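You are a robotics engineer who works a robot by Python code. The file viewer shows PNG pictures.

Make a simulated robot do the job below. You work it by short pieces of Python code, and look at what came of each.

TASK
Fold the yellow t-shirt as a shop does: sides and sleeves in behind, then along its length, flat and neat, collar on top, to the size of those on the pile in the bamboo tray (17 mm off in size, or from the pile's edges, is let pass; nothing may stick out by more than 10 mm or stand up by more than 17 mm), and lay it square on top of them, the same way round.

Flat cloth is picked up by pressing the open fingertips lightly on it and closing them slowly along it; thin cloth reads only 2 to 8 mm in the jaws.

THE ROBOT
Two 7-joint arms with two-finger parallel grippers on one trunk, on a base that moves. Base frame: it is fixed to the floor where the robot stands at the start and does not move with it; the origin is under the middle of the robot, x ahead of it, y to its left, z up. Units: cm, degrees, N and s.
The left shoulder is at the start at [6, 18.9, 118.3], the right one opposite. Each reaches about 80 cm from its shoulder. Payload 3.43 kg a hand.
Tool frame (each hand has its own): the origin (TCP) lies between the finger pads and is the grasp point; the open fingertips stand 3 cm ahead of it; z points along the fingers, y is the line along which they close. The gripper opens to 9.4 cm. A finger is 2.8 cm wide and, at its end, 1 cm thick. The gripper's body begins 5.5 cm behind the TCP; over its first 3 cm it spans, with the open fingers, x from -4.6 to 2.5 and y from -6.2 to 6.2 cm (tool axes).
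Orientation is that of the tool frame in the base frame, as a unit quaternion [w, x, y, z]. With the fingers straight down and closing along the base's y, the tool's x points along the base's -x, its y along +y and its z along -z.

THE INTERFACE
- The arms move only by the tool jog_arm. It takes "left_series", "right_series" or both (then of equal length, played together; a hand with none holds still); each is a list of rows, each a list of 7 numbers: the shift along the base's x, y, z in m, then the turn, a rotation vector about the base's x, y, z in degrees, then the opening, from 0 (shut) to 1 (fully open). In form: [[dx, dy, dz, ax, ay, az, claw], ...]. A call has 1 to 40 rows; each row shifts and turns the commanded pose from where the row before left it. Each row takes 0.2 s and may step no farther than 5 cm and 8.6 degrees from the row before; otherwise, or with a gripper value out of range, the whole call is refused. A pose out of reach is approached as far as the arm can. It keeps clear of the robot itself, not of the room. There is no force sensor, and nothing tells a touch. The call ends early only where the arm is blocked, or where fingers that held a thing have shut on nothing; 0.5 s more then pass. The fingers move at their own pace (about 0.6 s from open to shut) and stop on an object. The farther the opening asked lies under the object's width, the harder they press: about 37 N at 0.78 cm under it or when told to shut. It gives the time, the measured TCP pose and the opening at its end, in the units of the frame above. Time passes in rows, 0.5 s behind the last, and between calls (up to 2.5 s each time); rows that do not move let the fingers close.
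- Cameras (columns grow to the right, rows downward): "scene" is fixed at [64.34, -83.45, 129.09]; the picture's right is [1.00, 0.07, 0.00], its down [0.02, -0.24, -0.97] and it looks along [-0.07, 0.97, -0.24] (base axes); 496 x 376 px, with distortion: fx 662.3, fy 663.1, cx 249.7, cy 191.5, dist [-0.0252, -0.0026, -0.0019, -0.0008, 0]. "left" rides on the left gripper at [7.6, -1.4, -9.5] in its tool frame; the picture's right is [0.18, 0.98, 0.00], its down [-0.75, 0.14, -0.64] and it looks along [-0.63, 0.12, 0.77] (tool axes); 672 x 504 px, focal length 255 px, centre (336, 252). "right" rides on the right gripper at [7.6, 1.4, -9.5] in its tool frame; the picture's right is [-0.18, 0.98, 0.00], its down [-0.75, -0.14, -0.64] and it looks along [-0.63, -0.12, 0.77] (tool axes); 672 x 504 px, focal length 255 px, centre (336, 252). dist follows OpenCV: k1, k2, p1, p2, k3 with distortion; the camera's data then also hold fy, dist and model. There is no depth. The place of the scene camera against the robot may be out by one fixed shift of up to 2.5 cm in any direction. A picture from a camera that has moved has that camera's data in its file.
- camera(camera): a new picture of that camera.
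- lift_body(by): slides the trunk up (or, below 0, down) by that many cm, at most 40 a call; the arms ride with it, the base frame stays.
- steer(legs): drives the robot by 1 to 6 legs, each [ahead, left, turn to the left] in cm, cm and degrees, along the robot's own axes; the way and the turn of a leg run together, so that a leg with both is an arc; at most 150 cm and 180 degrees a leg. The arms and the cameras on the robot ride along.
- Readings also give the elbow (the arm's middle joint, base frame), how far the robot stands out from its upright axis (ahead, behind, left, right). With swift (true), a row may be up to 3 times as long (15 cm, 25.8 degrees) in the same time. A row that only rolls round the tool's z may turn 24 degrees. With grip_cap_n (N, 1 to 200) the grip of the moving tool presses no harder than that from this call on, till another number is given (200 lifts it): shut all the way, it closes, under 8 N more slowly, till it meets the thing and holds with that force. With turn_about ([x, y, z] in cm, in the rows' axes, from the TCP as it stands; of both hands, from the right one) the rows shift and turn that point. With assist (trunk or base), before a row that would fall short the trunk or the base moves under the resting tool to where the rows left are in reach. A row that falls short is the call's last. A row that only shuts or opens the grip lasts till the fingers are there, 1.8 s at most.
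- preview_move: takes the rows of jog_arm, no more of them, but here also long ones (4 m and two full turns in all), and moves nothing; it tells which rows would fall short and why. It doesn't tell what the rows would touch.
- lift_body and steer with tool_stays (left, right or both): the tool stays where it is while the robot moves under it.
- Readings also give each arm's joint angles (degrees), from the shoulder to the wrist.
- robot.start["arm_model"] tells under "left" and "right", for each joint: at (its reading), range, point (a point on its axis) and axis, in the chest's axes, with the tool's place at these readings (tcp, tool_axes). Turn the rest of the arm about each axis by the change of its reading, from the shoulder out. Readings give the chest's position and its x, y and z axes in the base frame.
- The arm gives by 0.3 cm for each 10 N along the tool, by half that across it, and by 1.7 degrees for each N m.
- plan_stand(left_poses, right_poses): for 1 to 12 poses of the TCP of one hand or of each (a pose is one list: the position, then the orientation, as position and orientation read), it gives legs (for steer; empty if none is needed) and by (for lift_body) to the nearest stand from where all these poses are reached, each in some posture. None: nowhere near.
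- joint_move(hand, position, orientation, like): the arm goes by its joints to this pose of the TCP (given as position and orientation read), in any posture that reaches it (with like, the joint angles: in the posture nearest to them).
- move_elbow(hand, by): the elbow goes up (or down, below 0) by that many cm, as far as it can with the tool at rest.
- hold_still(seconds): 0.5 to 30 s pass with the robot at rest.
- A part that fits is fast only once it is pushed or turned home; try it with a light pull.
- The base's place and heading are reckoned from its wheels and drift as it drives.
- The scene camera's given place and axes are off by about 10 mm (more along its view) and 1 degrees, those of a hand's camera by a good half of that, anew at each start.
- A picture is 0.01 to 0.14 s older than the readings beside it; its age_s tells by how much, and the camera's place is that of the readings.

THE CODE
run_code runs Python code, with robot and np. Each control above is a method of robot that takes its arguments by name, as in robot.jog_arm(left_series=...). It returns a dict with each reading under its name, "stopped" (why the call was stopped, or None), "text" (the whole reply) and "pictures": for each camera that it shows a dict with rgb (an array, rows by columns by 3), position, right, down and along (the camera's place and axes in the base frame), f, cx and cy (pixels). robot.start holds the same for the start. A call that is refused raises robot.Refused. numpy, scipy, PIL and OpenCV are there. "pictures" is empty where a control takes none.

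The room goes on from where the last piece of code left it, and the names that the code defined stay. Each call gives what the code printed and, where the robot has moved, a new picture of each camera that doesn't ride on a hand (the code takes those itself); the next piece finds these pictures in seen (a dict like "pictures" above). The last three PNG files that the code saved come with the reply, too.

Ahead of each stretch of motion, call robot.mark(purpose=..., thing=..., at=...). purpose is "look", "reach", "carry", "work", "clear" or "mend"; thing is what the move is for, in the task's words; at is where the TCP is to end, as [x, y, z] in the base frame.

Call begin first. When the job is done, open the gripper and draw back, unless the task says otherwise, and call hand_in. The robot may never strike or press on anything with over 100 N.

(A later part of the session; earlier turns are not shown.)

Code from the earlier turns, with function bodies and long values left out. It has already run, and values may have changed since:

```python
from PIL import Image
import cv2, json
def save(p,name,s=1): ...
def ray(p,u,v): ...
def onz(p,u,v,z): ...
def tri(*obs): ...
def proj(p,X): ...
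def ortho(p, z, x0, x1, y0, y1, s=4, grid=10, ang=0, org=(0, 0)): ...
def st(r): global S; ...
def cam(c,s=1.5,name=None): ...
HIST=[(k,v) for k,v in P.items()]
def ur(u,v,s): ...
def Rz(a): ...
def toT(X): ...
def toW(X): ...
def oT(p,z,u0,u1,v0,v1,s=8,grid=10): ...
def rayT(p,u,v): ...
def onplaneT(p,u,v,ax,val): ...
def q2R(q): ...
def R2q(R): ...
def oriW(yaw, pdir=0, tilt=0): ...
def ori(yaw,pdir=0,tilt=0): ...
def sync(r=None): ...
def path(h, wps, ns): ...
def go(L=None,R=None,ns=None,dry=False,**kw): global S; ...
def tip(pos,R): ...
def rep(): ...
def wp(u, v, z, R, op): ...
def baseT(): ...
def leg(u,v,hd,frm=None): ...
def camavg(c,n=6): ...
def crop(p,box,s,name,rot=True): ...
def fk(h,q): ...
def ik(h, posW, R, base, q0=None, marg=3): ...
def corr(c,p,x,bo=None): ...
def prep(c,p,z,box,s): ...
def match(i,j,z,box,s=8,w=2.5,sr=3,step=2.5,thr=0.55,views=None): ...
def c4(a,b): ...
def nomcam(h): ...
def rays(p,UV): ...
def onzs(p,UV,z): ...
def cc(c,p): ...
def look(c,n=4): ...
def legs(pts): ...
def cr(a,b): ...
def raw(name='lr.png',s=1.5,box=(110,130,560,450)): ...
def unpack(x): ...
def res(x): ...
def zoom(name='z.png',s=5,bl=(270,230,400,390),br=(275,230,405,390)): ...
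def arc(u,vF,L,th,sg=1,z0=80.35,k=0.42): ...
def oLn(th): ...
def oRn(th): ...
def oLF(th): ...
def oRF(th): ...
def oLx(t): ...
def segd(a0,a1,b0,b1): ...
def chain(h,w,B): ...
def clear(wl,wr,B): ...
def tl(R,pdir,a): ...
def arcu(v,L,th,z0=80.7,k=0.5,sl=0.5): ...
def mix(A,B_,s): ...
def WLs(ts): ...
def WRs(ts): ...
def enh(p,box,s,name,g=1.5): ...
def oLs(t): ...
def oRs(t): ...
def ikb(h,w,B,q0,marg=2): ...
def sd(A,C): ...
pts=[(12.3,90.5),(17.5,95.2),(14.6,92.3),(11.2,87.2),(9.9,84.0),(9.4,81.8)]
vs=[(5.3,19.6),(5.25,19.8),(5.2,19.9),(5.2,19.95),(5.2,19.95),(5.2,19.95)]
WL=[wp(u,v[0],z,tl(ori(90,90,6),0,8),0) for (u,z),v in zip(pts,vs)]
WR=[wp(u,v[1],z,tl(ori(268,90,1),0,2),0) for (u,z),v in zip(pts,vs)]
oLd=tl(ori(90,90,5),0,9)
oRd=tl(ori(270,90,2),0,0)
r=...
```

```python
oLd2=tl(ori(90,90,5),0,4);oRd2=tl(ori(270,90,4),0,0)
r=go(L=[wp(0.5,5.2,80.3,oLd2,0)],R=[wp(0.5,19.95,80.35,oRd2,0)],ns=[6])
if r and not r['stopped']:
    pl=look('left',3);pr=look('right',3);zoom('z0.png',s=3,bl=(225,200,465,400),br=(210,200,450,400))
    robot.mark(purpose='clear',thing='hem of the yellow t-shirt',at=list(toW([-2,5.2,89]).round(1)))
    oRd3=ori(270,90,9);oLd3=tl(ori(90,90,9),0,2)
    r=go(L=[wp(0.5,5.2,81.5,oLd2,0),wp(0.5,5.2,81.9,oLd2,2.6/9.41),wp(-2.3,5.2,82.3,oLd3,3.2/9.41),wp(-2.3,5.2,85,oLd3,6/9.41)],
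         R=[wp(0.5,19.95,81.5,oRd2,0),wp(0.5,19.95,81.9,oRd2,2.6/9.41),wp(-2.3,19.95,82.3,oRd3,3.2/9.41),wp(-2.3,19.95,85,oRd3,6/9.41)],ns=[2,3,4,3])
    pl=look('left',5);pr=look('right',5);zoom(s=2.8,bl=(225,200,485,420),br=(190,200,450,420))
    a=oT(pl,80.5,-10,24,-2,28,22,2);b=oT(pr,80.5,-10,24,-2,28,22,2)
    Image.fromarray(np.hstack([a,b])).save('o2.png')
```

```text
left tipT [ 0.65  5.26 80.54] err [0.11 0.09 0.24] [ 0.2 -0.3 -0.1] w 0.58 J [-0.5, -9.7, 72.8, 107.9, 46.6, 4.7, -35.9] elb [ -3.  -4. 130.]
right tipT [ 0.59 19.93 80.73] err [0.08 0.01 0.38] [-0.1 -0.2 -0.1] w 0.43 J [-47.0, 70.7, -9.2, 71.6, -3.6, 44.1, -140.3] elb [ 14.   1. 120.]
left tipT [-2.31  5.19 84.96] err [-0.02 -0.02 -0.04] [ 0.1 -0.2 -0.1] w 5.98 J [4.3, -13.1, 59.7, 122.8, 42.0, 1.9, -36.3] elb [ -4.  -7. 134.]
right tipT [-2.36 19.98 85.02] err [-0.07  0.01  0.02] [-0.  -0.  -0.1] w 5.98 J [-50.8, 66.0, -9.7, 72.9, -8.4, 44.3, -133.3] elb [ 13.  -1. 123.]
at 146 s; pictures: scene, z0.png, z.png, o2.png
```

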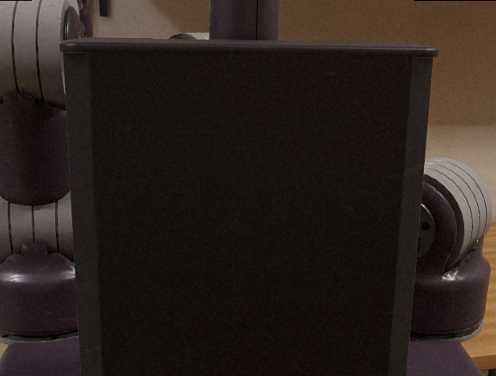

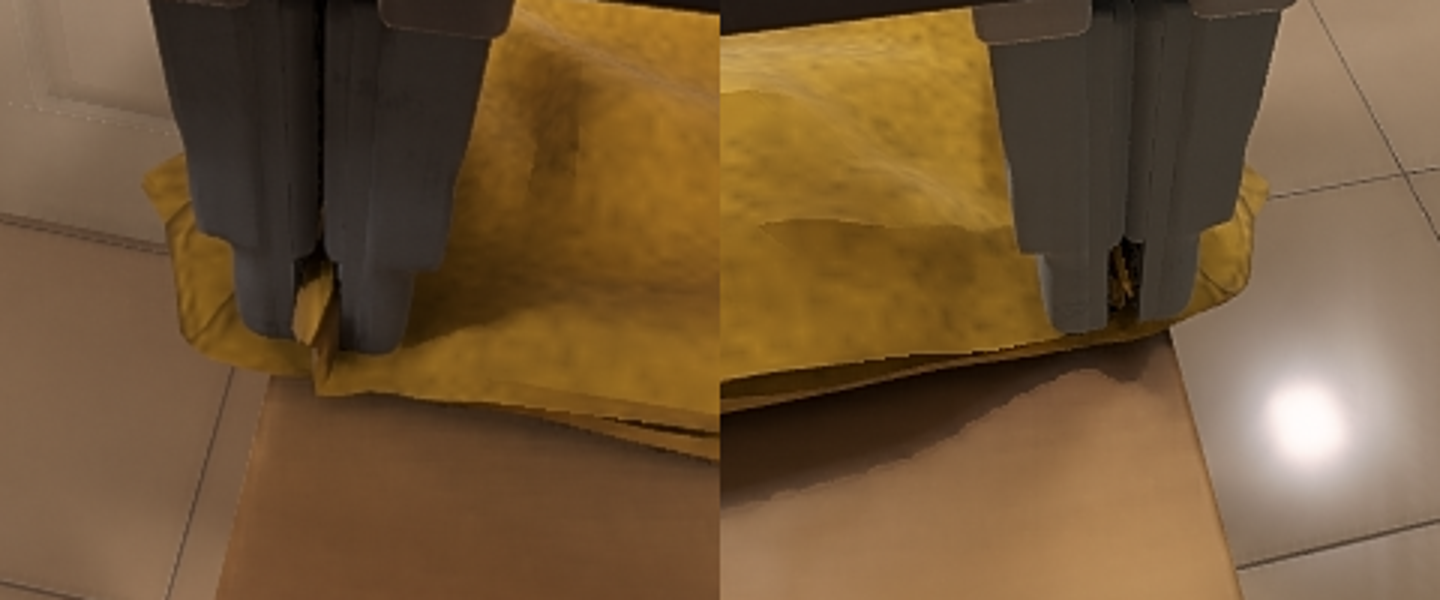

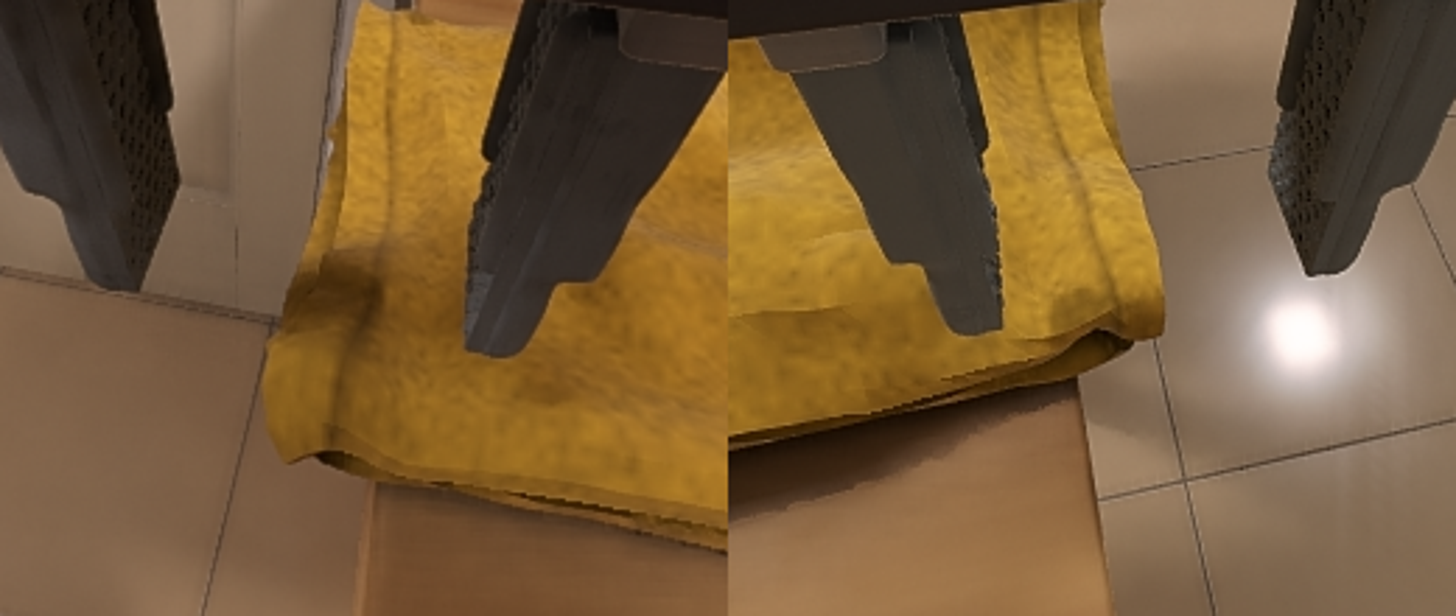

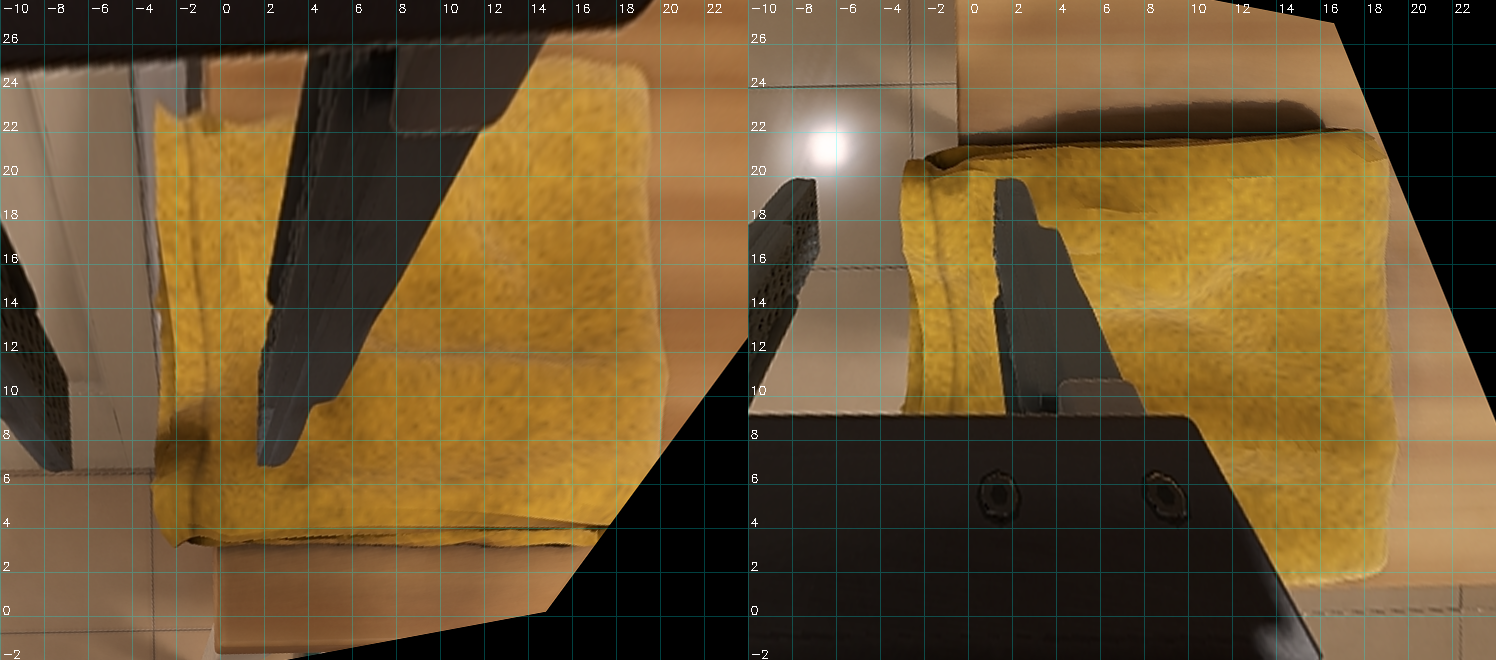

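```python
def pair(cu,cv,z,psi,tau,half=6.8,op=0,tauL=None):
    # psi: heading in which the tilt points (0 = +u); right hand lies 90 deg to the left of it
    n=np.array([-np.sin(np.radians(psi)),np.cos(np.radians(psi))]);c=np.array([cu,cv])
    return wp(*(c-half*n),z,ori(90+psi,psi,tau if tauL is None else tauL),op),wp(*(c+half*n),z,ori(270+psi,psi,tau),op)
def trace(B,PP):
    ql=[-55,60,45,45,110,25,-50];qr=[0,65,25,75,-80,50,-105]
    for p in PP:
        wl,wr=pair(*p);el,ql,A=ikb('left',wl,B,ql);er,qr,C=ikb('right',wr,B,qr)
        print('  ',p,round(el,2),round(er,2),round(sd(A,C),1),ql.round(0).astype(int).tolist(),qr.round(0).astype(int).tolist())
for B in[(-36,-26,90,118),(-34,-29,90,120)]:
    print(B);trace(B,[(-4,12.4,84,0,50),(1.5,12.4,78.3,0,50),(0.2,12.4,80.7,0,50),(1,12.4,90,0,42),(-2,12.4,100,0,30),(-10,12.4,105,-15,18),(-20,13,106,-45,6),(-30,13,106,-75,0),(B[0],13,106,-90,0)])
```

```text
(-36, -26, 90, 118)
   (-4, 12.4, 84, 0, 50) 0.0 0.0 13.2 [-52, 48, 56, 50, 118, 32, -58] [-7, 60, 23, 84, -72, 53, -107]
   (1.5, 12.4, 78.3, 0, 50) 0.0 0.0 13.3 [-56, 71, 39, 37, 114, 28, -50] [1, 70, 24, 75, -81, 51, -105]
   (0.2, 12.4, 80.7, 0, 50) 0.0 0.0 13.3 [-55, 63, 45, 42, 116, 29, -53] [-1, 65, 24, 79, -79, 51, -105]
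   (1, 12.4, 90, 0, 42) 0.0 0.0 11.4 [-57, 52, 28, 64, 92, 21, -28] [3, 46, 21, 94, -73, 44, -117]
   (-2, 12.4, 100, 0, 30) 0.0 0.0 10.7 [-58, 43, 13, 76, 36, 27, 29] [5, 31, 12, 103, -48, 42, -146]
   (-10, 12.4, 105, -15, 18) 0.0 0.0 9.6 [-52, 32, 10, 84, 21, 44, 23] [2, 27, 6, 100, -22, 53, -153]
   (-20, 13, 106, -45, 6) 0.0 0.0 11.5 [-43, 23, 12, 95, 8, 51, -7] [0, 23, 6, 102, -5, 53, -132]
   (-30, 13, 106, -75, 0) 0.0 0.0 13.6 [-30, 14, 15, 106, 0, 46, -45] [-10, 16, 8, 111, 0, 44, -95]
   (-36, 13, 106, -90, 0) 0.0 0.0 13.6 [-20, 12, 15, 108, 0, 45, -70] [-20, 16, 8, 112, 0, 44, -70]
(-34, -29, 90, 120)
   (-4, 12.4, 84, 0, 50) 0.0 0.62 12.0 [-47, 53, 53, 48, 113, 35, -58] [-9, 82, -12, 95, -69, 53, -109]
   (1.5, 12.4, 78.3, 0, 50) 0.0 0.0 13.2 [-52, 77, 35, 35, 109, 30, -49] [-2, 92, -12, 85, -76, 52, -109]
   (0.2, 12.4, 80.7, 0, 50) 0.0 0.0 12.5 [-51, 68, 41, 40, 111, 31, -52] [-4, 88, -12, 89, -74, 53, -109]
   (1, 12.4, 90, 0, 42) 0.0 0.0 10.2 [-53, 55, 29, 61, 90, 24, -30] [0, 69, -14, 105, -70, 46, -118]
   (-2, 12.4, 100, 0, 30) 0.0 0.0 10.0 [-54, 45, 14, 75, 41, 27, 20] [2, 52, -18, 112, -47, 43, -144]
   (-10, 12.4, 105, -15, 18) 0.0 0.11 9.7 [-48, 34, 12, 83, 22, 43, 17] [0, 43, -12, 103, -22, 53, -150]
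   (-20, 13, 106, -45, 6) 0.0 0.0 11.8 [-38, 26, 13, 92, 8, 50, -12] [-3, 40, -13, 106, -5, 52, -129]
   (-30, 13, 106, -75, 0) 0.0 0.0 13.6 [-25, 18, 16, 102, 0, 44, -50] [-13, 33, -11, 115, 0, 43, -92]
   (-34, 13, 106, -90, 0) 0.0 0.0 13.6 [-18, 18, 16, 102, 0, 44, -72] [-19, 32, -11, 117, 0, 42, -71]
at 146 s; pictures: none, as the robot has not moved
```

```python
Image.fromarray(np.hstack([oT(pr,0,-80,20,-70,40,6,10),oT(cc('right',HIST[2][1]),0,-80,20,-70,40,6,10)])).save('o3.png')
```

```text
at 146 s; pictures: o3.png
```

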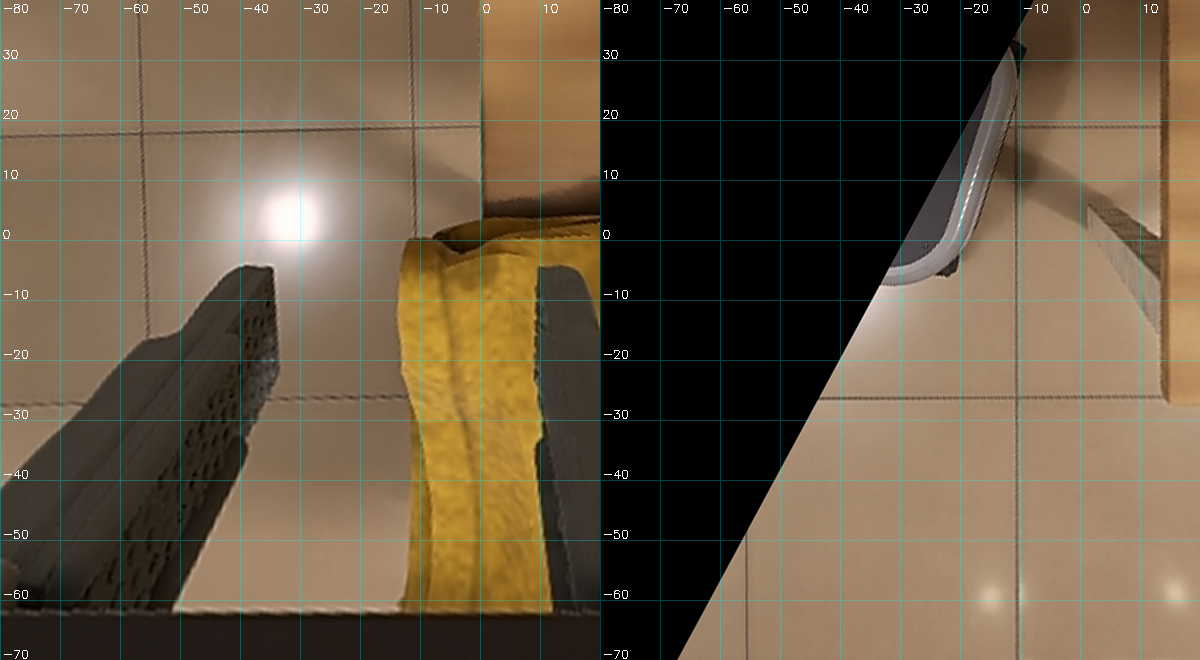

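```python
robot.mark(purpose='reach',thing='folded yellow t-shirt',at=list(toW([-6,5.6,85]).round(1)))
st(robot.lift_body(by=8))
r=st(robot.steer(legs=[leg(-35,-26.5,90)]));sync();rep();print(baseT(),S['chest position'])
OG=8/9.41
def PW(PP):
    W=[pair(*p) for p in PP];return [w[0] for w in W],[w[1] for w in W]
A1,A2=PW([(-33,12.6,91,0,16,7,0.7,28),(-17,12.6,87,0,36,6.8,0.8,46),(-5.5,12.6,84,0,50,6.7,OG)])
go(L=A1,R=A2,ns=[6,6,6],dry=True)
```

```text
{'stopped': None, 't': 147.6, 'left_position': [35.51, -3.52, 95.91], 'left_orientation': [-0.062, 0.807, -0.585, -0.052], 'left_gripper_width': 5.98, 'right_position': [31.04, 10.52, 95.88], 'right_orientation': [-0.062, 0.587, 0.806, 0.046], 'right_gripper_width': 5.98, 'robot x, y, heading': [59.58, -28.3, 98.3], 'chest position': [59.34, -28.35, 118.36]}
{'stopped': None, 't': 150.4, 'left_position': [-14.19, -23.78, 95.89], 'left_orientation': [-0.057, 0.855, -0.512, -0.057], 'left_gripper_width': 5.98, 'right_position': [-21.05, -10.74, 95.9], 'right_orientation': [-0.066, 0.514, 0.854, 0.042], 'right_gripper_width': 5.98, 'robot x, y, heading': [13.96, -44.06, 108.3], 'chest position': [13.41, -44.17, 118.35]}
left tipT [-55.93   1.34  92.93] err [0. 0. 0.] [0. 0. 0.] w 5.98 J [3.8, -12.5, 59.3, 123.0, 45.5, 1.5, -39.2] elb [-55. -11. 142.]
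right tipT [-58.53  15.84  92.94] err [0. 0. 0.] [0. 0. 0.] w 5.98 J [-50.6, 65.9, -9.7, 73.4, -8.4, 43.9, -133.3] elb [-40.  -2. 131.]
(array([-35.5, -27.1]), 90.3) [13.41, -44.17, 118.35]
preview: every row is in reach
at 150 s; pictures: scene
```

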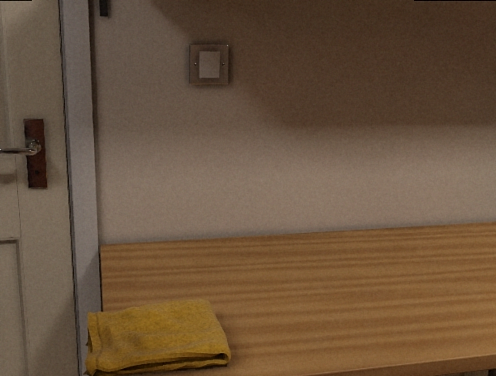

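```python
r=go(L=A1,R=A2,ns=[7,6,6])
if r:
    pl=look('left',5);pr=look('right',5);raw(box=(60,130,612,504),s=1.3)
    ps=camavg('scene',6);crop(ps,(0,250,260,376),5,'z.png',rot=False)
    a=oT(pl,80,-10,24,-4,28,22,2);b=oT(pr,80,-10,24,-4,28,22,2)
    Image.fromarray(np.hstack([a,b])).save('o2.png');print(toT(pl['position']),toT(pr['position']))
```

```text
left tipT [-5.37  5.96 84.02] err [0.11 0.09 0.02] [0.1 0.2 0.2] w 7.87 J [-49.2, 42.1, 69.5, 37.4, 108.4, 31.6, -50.7] elb [-36.  -5. 121.]
right tipT [-5.32 19.38 84.1 ] err [0.16 0.12 0.11] [-0.1  0.3  0.2] w 8.09 J [-9.3, 66.6, 9.3, 89.9, -69.8, 53.3, -107.4] elb [-22.   9. 125.]
[-13.82768406  -1.25871984  92.75982289] [-14.09736609  26.89675652  93.66353922]
at 156 s; pictures: scene, lr.png, z.png, o2.png
```

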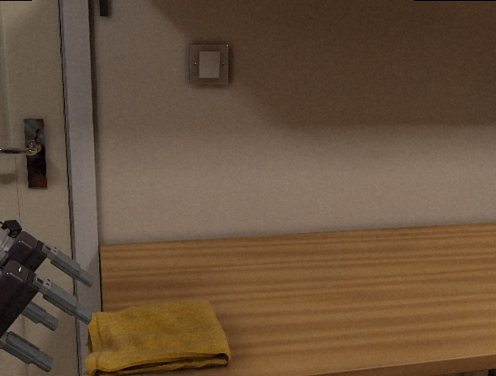

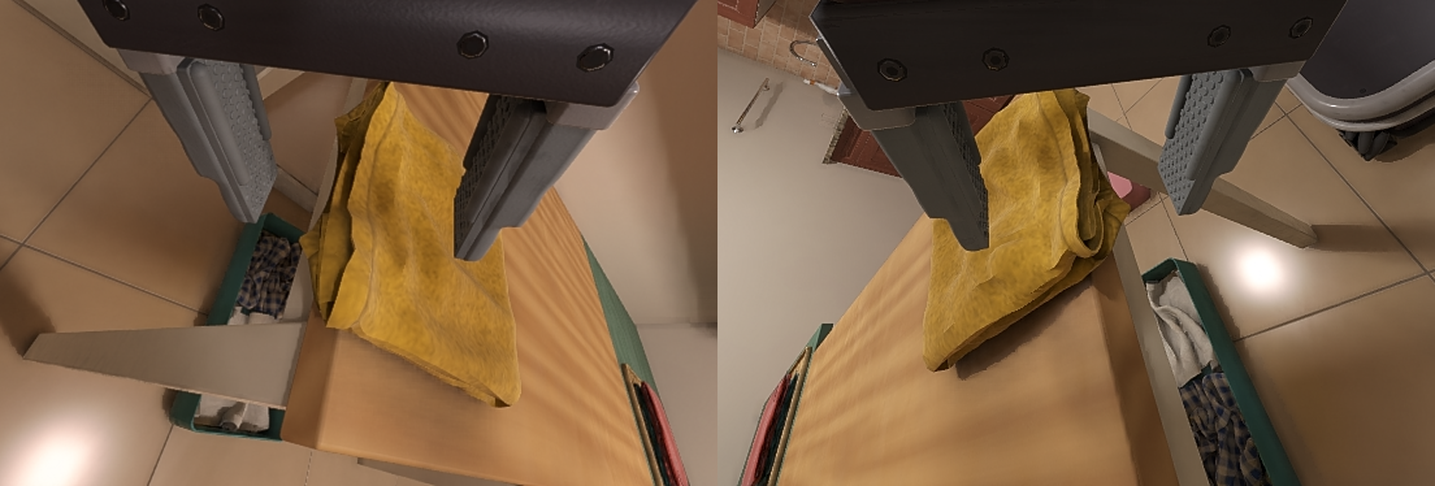

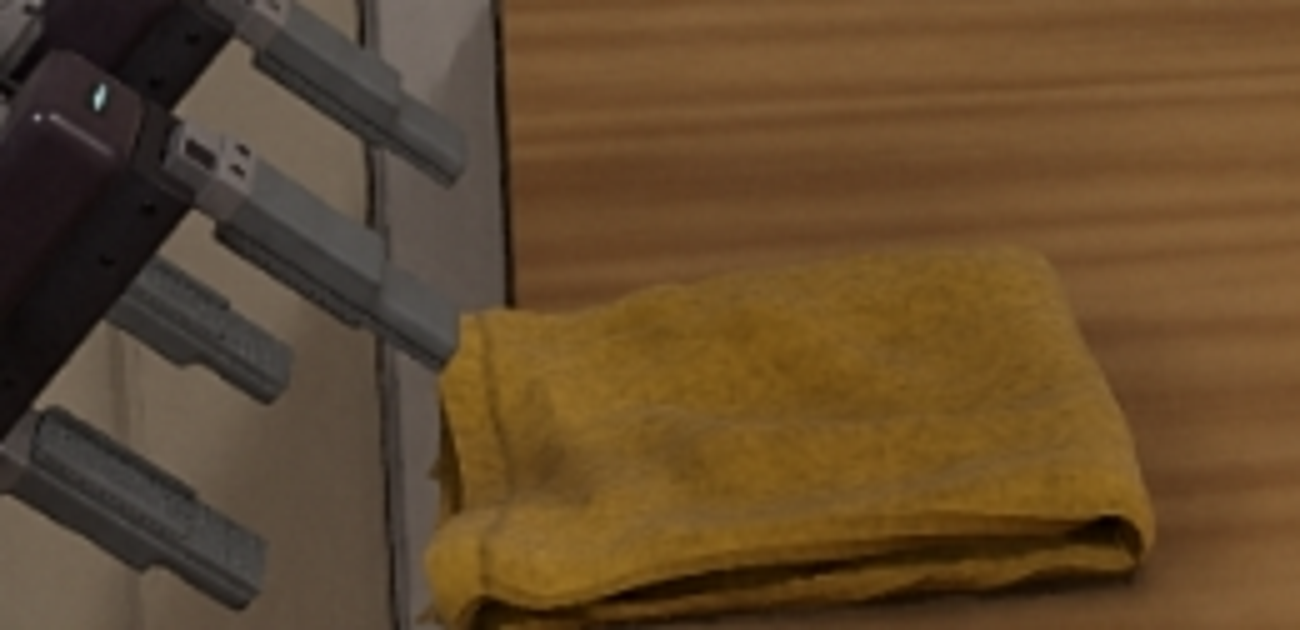

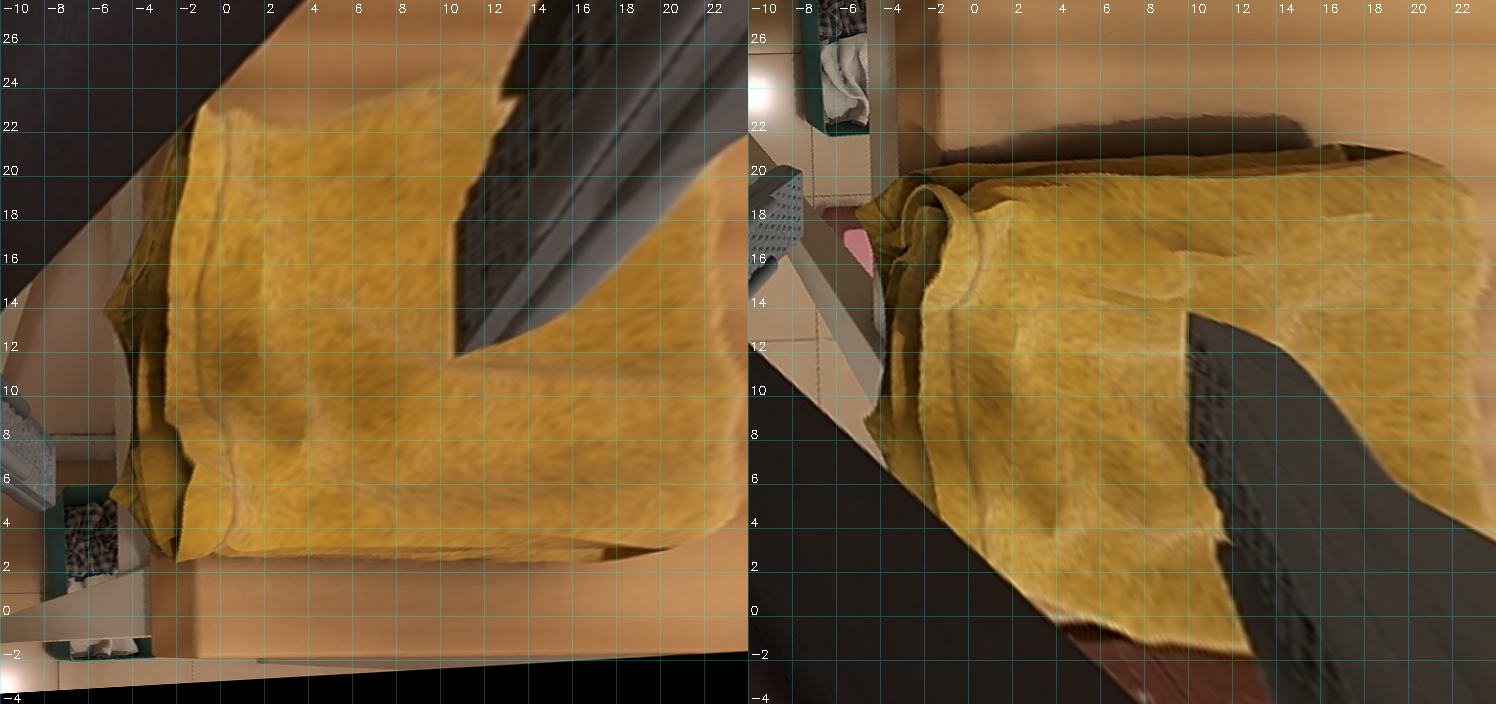

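```python
TAU=50
def low(ul,zl,g,shut=False):
    c,s=np.cos(np.radians(TAU)),np.sin(np.radians(TAU));u=ul+g/2*c;z=zl+g/2*s;op=0 if shut else min(1,g/9.41)
    return wp(u,4.9,z,ori(90,0,TAU),op),wp(u-0.2,18.3,z,ori(270,0,TAU),op)
def LW(PP):
    W=[low(*p) for p in PP];return [w[0] for w in W],[w[1] for w in W]
A1,A2=LW([(-6.3,78.8,9.41),(-2.0,75.3,9.41)])
r=go(L=A1,R=A2,ns=[3,5])
if r and not r['stopped']:
    pl=look('left',3);pr=look('right',3);zoom('z0.png',s=2.4,bl=(180,180,480,440),br=(190,180,490,440))
    ps=camavg('scene',4);crop(ps,(0,250,260,376),5,'z.png',rot=False)
```

```text
left tipT [ 1.12  4.93 78.92] err [0.1  0.05 0.03] [-0.1  0.3  0.2] w 9.36 J [-55.5, 65.5, 52.0, 26.8, 107.3, 26.8, -43.3] elb [-32.  -6. 114.]
right tipT [ 0.94 18.38 78.96] err [0.1  0.12 0.08] [-0.3  0.4  0. ] w 9.38 J [-0.5, 73.2, 12.0, 85.0, -81.2, 50.4, -102.7] elb [-17.  10. 120.]
at 158 s; pictures: scene, z0.png, z.png
```

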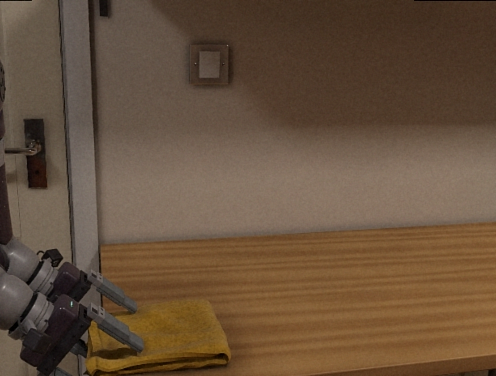

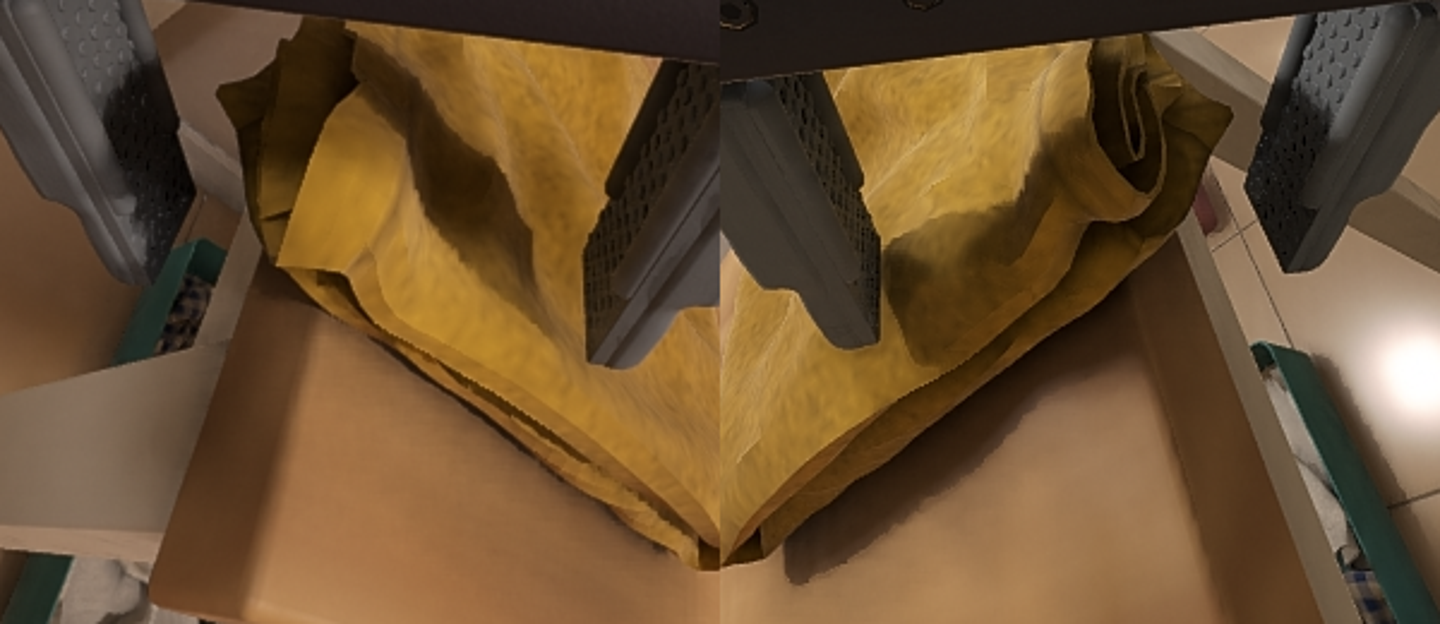

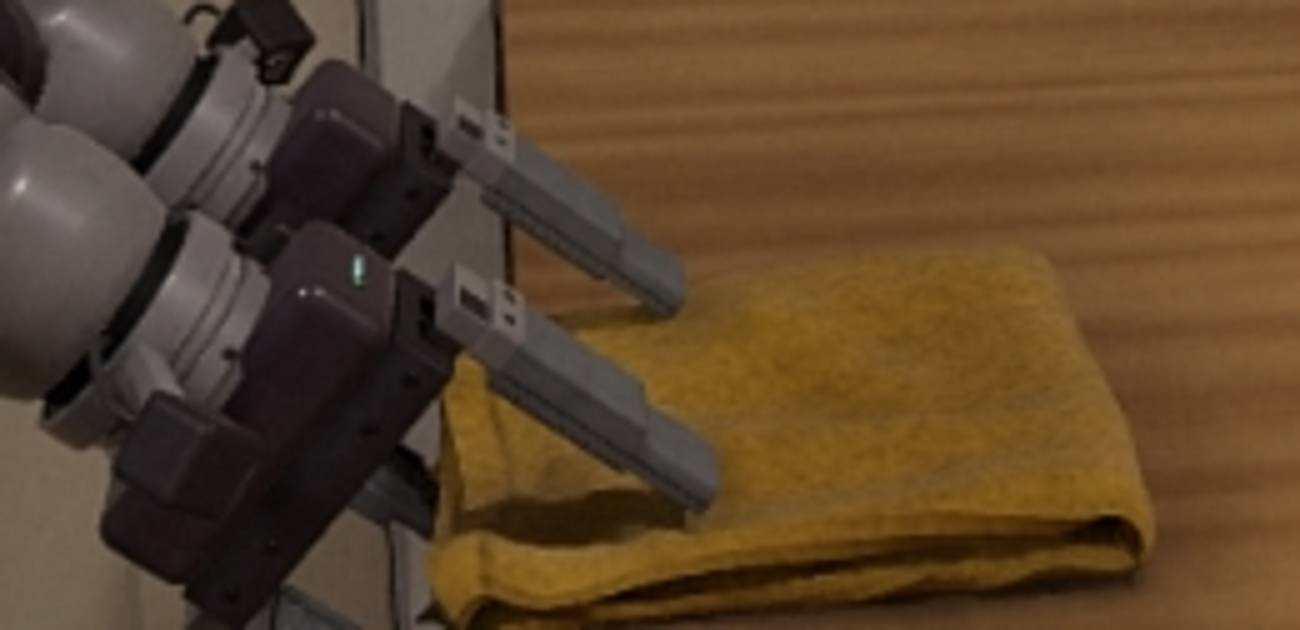

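```python
A1,A2=LW([(-2.1,76.6,9.0),(-2.5,78.0,7.8),(-2.4,79.3,6.2)])
r=go(L=A1,R=A2,ns=[2,3,3])
if r and not r['stopped']:
    pl=look('left',3);pr=look('right',3);zoom('z0.png',s=2.4,bl=(180,180,480,440),br=(190,180,490,440))
```

```text
left tipT [-0.3   4.93 81.68] err [0.1  0.06 0.01] [0.  0.1 0.2] w 6.17 J [-54.4, 55.6, 59.1, 30.5, 108.2, 27.8, -45.1] elb [-33.  -6. 117.]
right tipT [-0.48 18.38 81.76] err [0.11 0.11 0.11] [-0.3  0.3  0.2] w 6.19 J [-2.6, 68.3, 12.1, 89.1, -78.8, 50.9, -103.5] elb [-18.  10. 123.]
at 160 s; pictures: scene, z0.png
```

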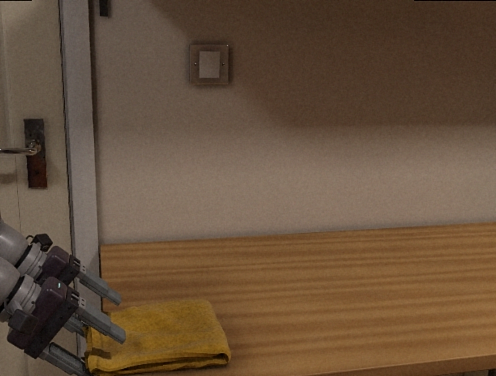

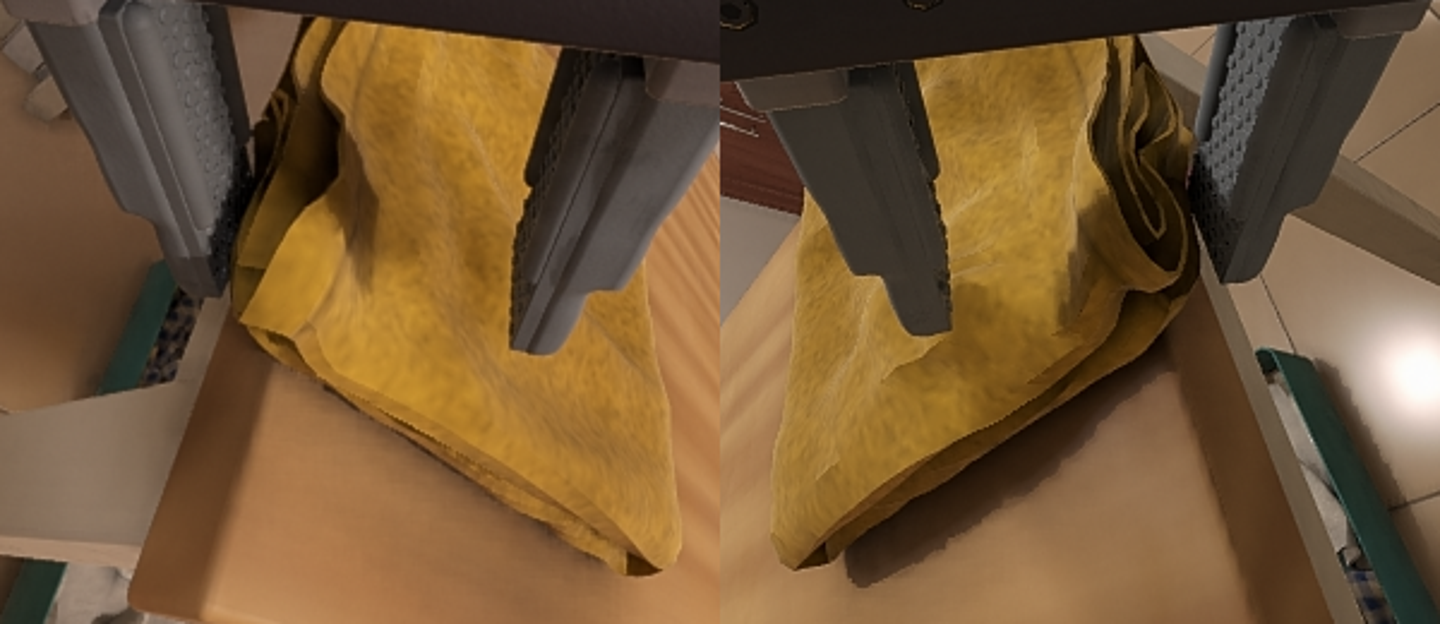

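```python
zoom('z.png',s=6,bl=(225,205,345,345),br=(330,200,450,340))
A1,A2=LW([(-1.9,80.3,5.2),(-0.9,80.85,4.2)])
r=go(L=A1,R=A2,ns=[3,3])
if r and not r['stopped']:
    pl=look('left',5);pr=look('right',5);zoom('z0.png',s=4,bl=(230,200,410,380),br=(260,195,440,375))
```

```text
left tipT [ 0.62  4.97 82.46] err [0.15 0.11 0.01] [ 0.2  0.4 -0.1] w 4.18 J [-55.1, 55.8, 56.9, 31.3, 106.4, 27.1, -43.0] elb [-33.  -6. 118.]
right tipT [ 0.34 18.35 82.5 ] err [0.08 0.07 0.05] [-0.   0.3  0.2] w 4.18 J [-1.4, 66.8, 12.4, 90.3, -80.1, 50.8, -103.2] elb [-17.  10. 124.]
at 161 s; pictures: scene, z.png, z0.png
```

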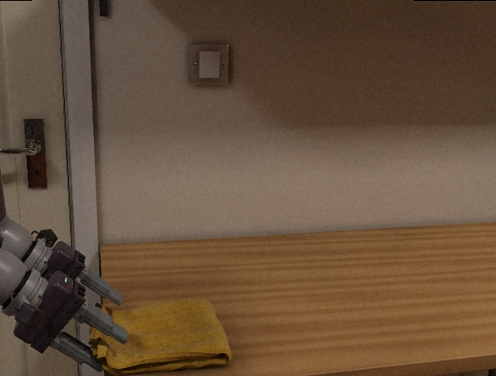

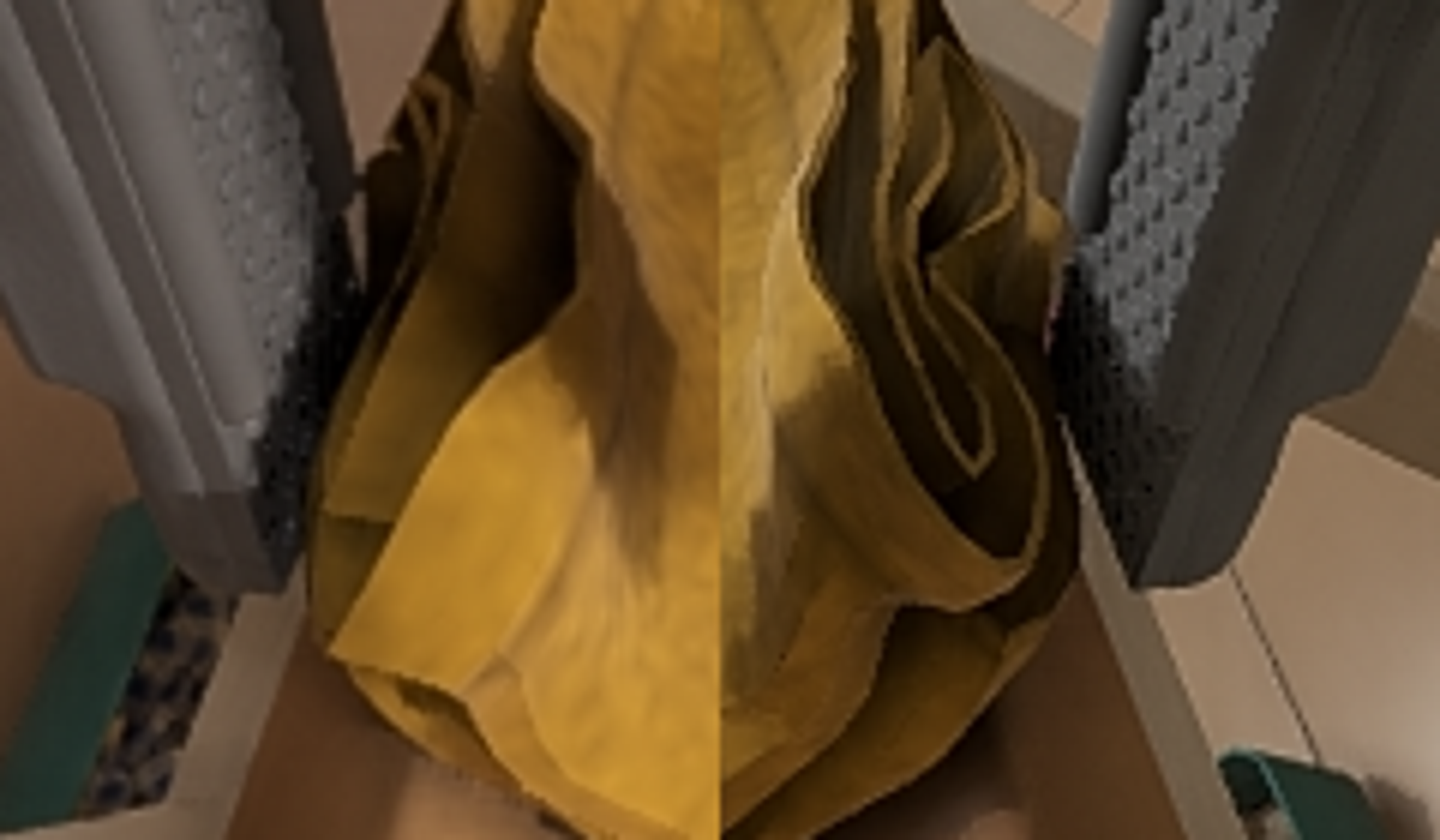

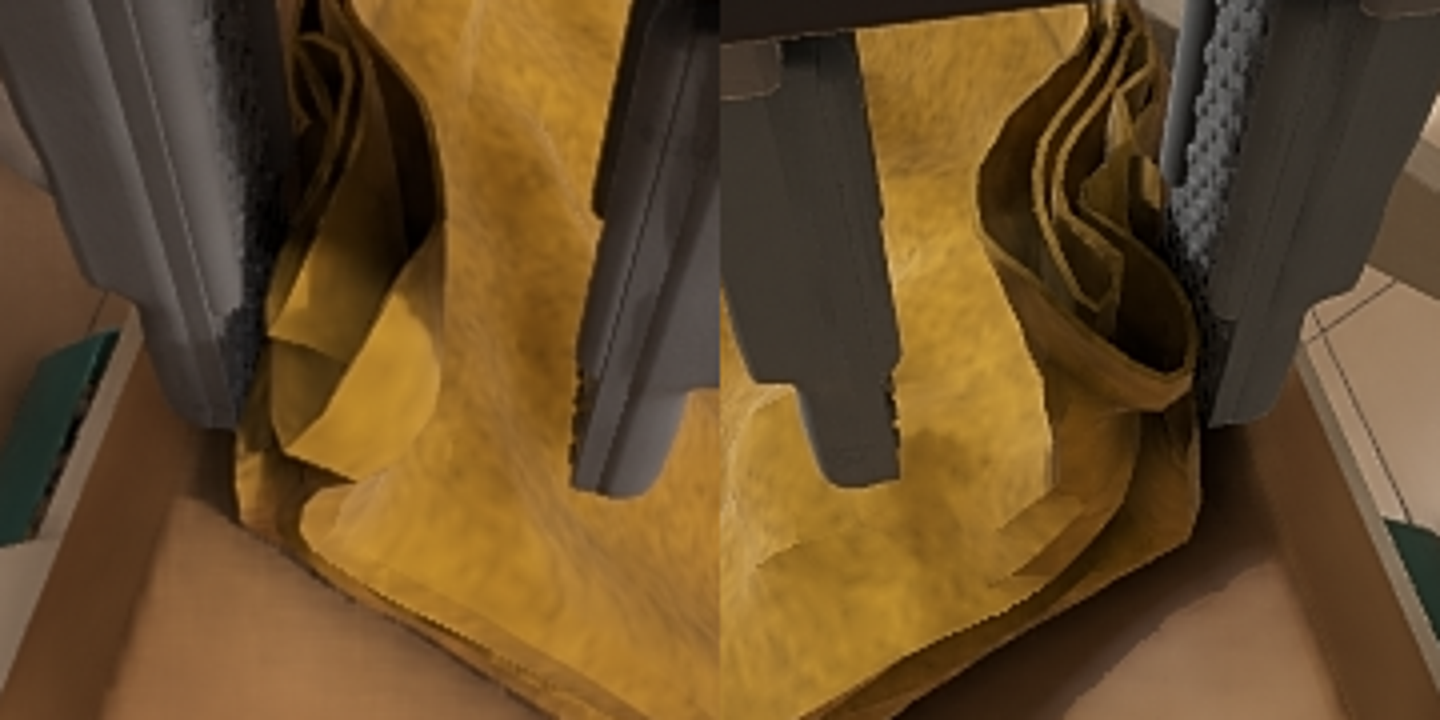

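```python
def marks(h,p,g,box,s=7):
    T=np.array(S[h+'_position']);R=q2R(S[h+'_orientation']);sg=1 if h=='left' else -1
    im=Image.fromarray(p['rgb']).rotate(180).crop(box).resize((int((box[2]-box[0])*s),int((box[3]-box[1])*s)),Image.BICUBIC)
    a=(255*np.clip(np.asarray(im)/200.,0,1)**0.55).astype(np.uint8)
    for d in range(0,5):
        for x in(1.4,-1.4):
            uv=proj(p,T+R.apply([x,sg*g/2,3-d]));q=((671-uv[0]-box[0]+.5)*s,(503-uv[1]-box[1]+.5)*s)
            cv2.circle(a,(int(q[0]),int(q[1])),3,(255,0,0) if x>0 else (0,0,255),-1)
    return a
pl=look('left',10);pr=look('right',10)
Image.fromarray(np.hstack([marks('left',pl,4.2,(250,205,350,350)),marks('right',pr,4.2,(315,200,415,345))])).save('z0.png')
ps=camavg('scene',10);enh(dict(rgb=ps['rgb'][::-1,::-1]),(50,290,170,376),10,'z.png',1.2)
```

```text
at 161 s; pictures: z0.png, z.png
```

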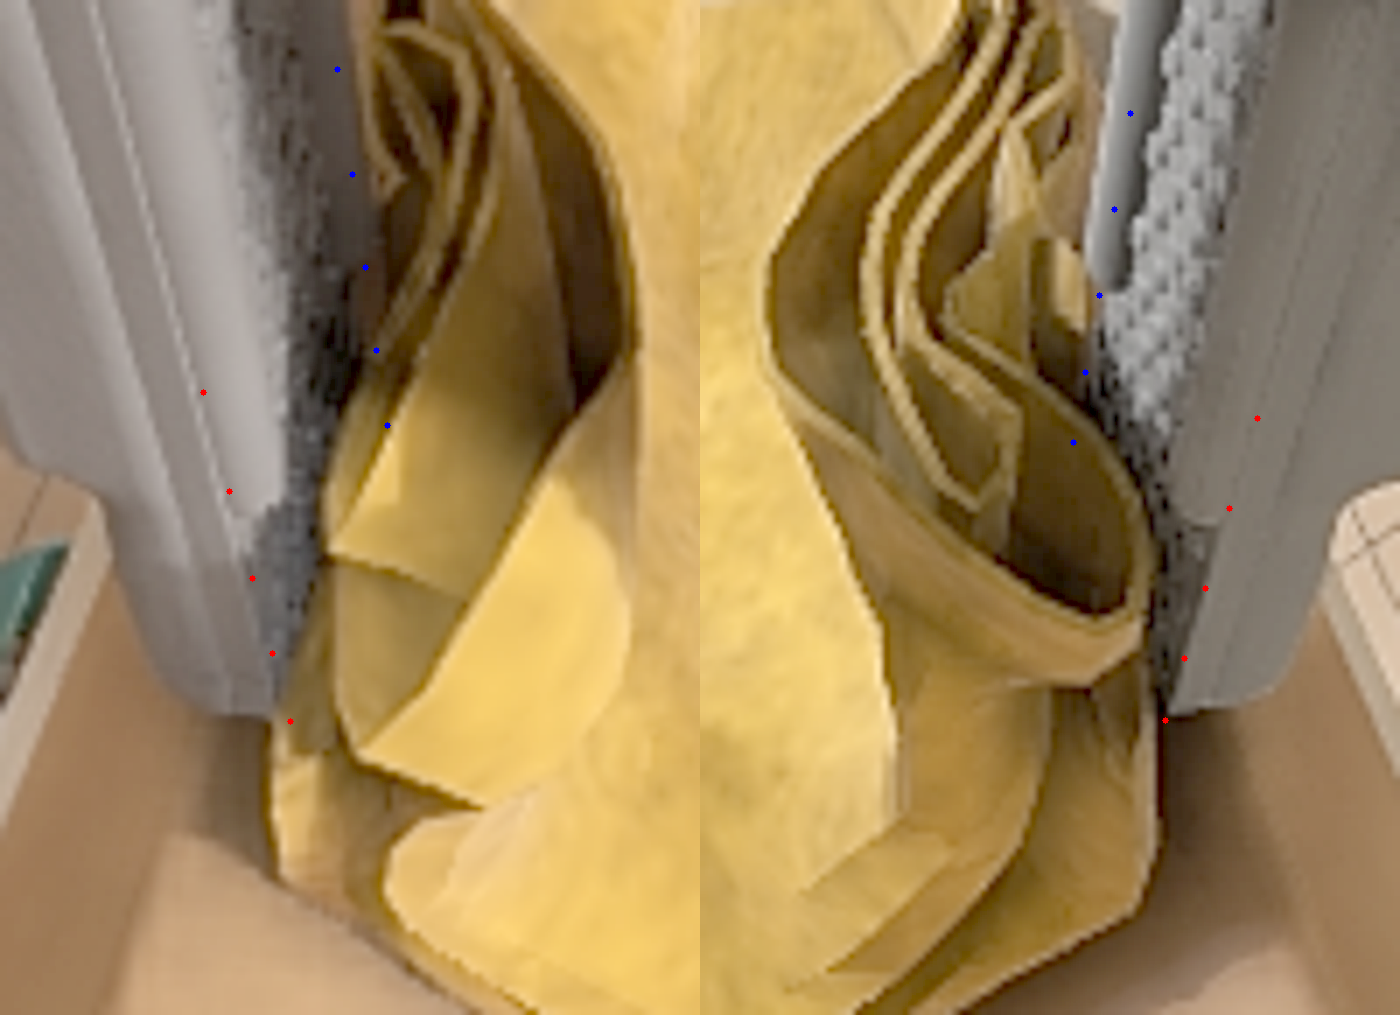

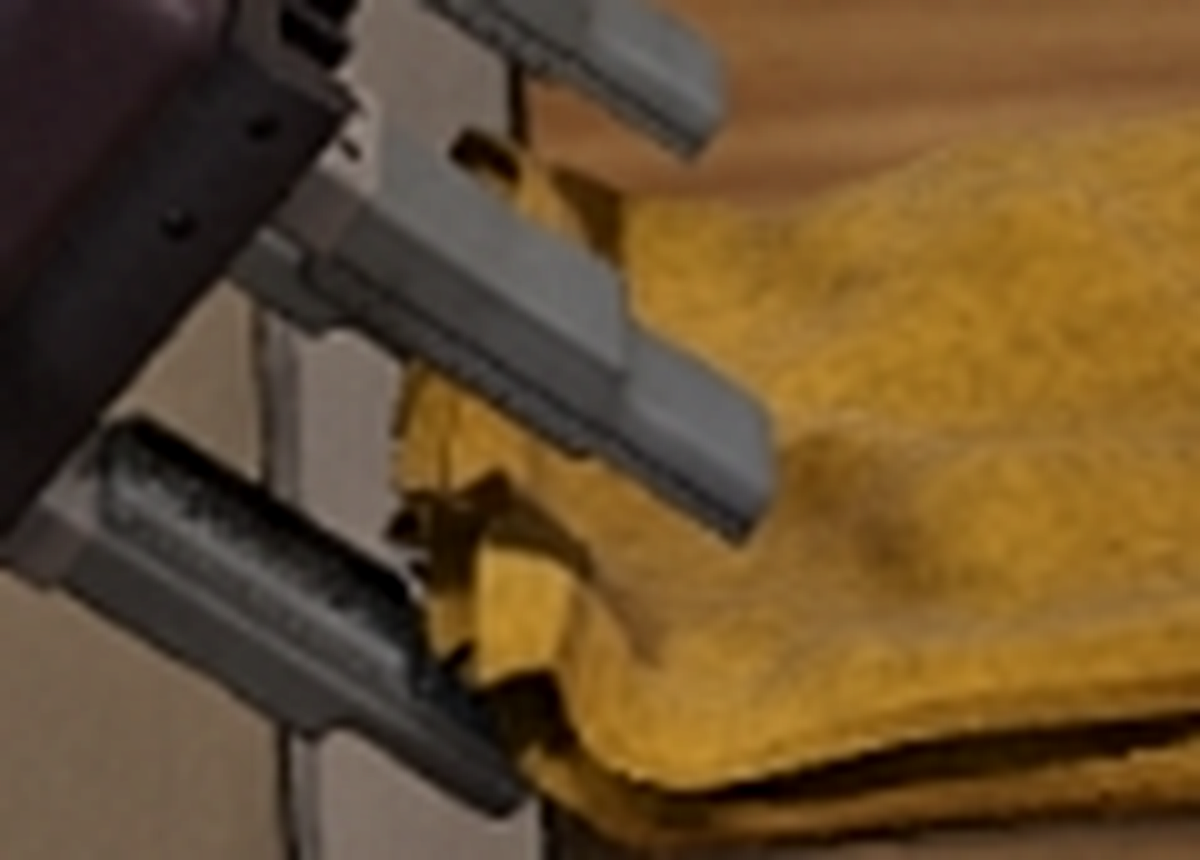

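```python
A1,A2=LW([(0.9,80.85,4.2)])
r=go(L=A1,R=A2,ns=[5])
if r and not r['stopped']:
    pl=look('left',8);pr=look('right',8)
    Image.fromarray(np.hstack([marks('left',pl,4.2,(250,205,350,350)),marks('right',pr,4.2,(315,200,415,345))])).save('z0.png')
    ps=camavg('scene',10);enh(dict(rgb=ps['rgb'][::-1,::-1]),(60,290,240,376),7.5,'z.png',1.2)
```

```text
left tipT [ 2.4   4.92 82.45] err [0.14 0.06 0.  ] [ 0.2  0.3 -0.1] w 4.18 J [-56.4, 59.7, 51.7, 30.7, 104.2, 25.9, -39.5] elb [-32.  -6. 117.]
right tipT [ 2.22 18.42 82.49] err [0.14 0.15 0.04] [0.1 0.4 0.2] w 4.18 J [1.3, 66.8, 12.6, 90.0, -82.6, 50.3, -103.5] elb [-16.  10. 124.]
at 163 s; pictures: scene, z0.png, z.png
```

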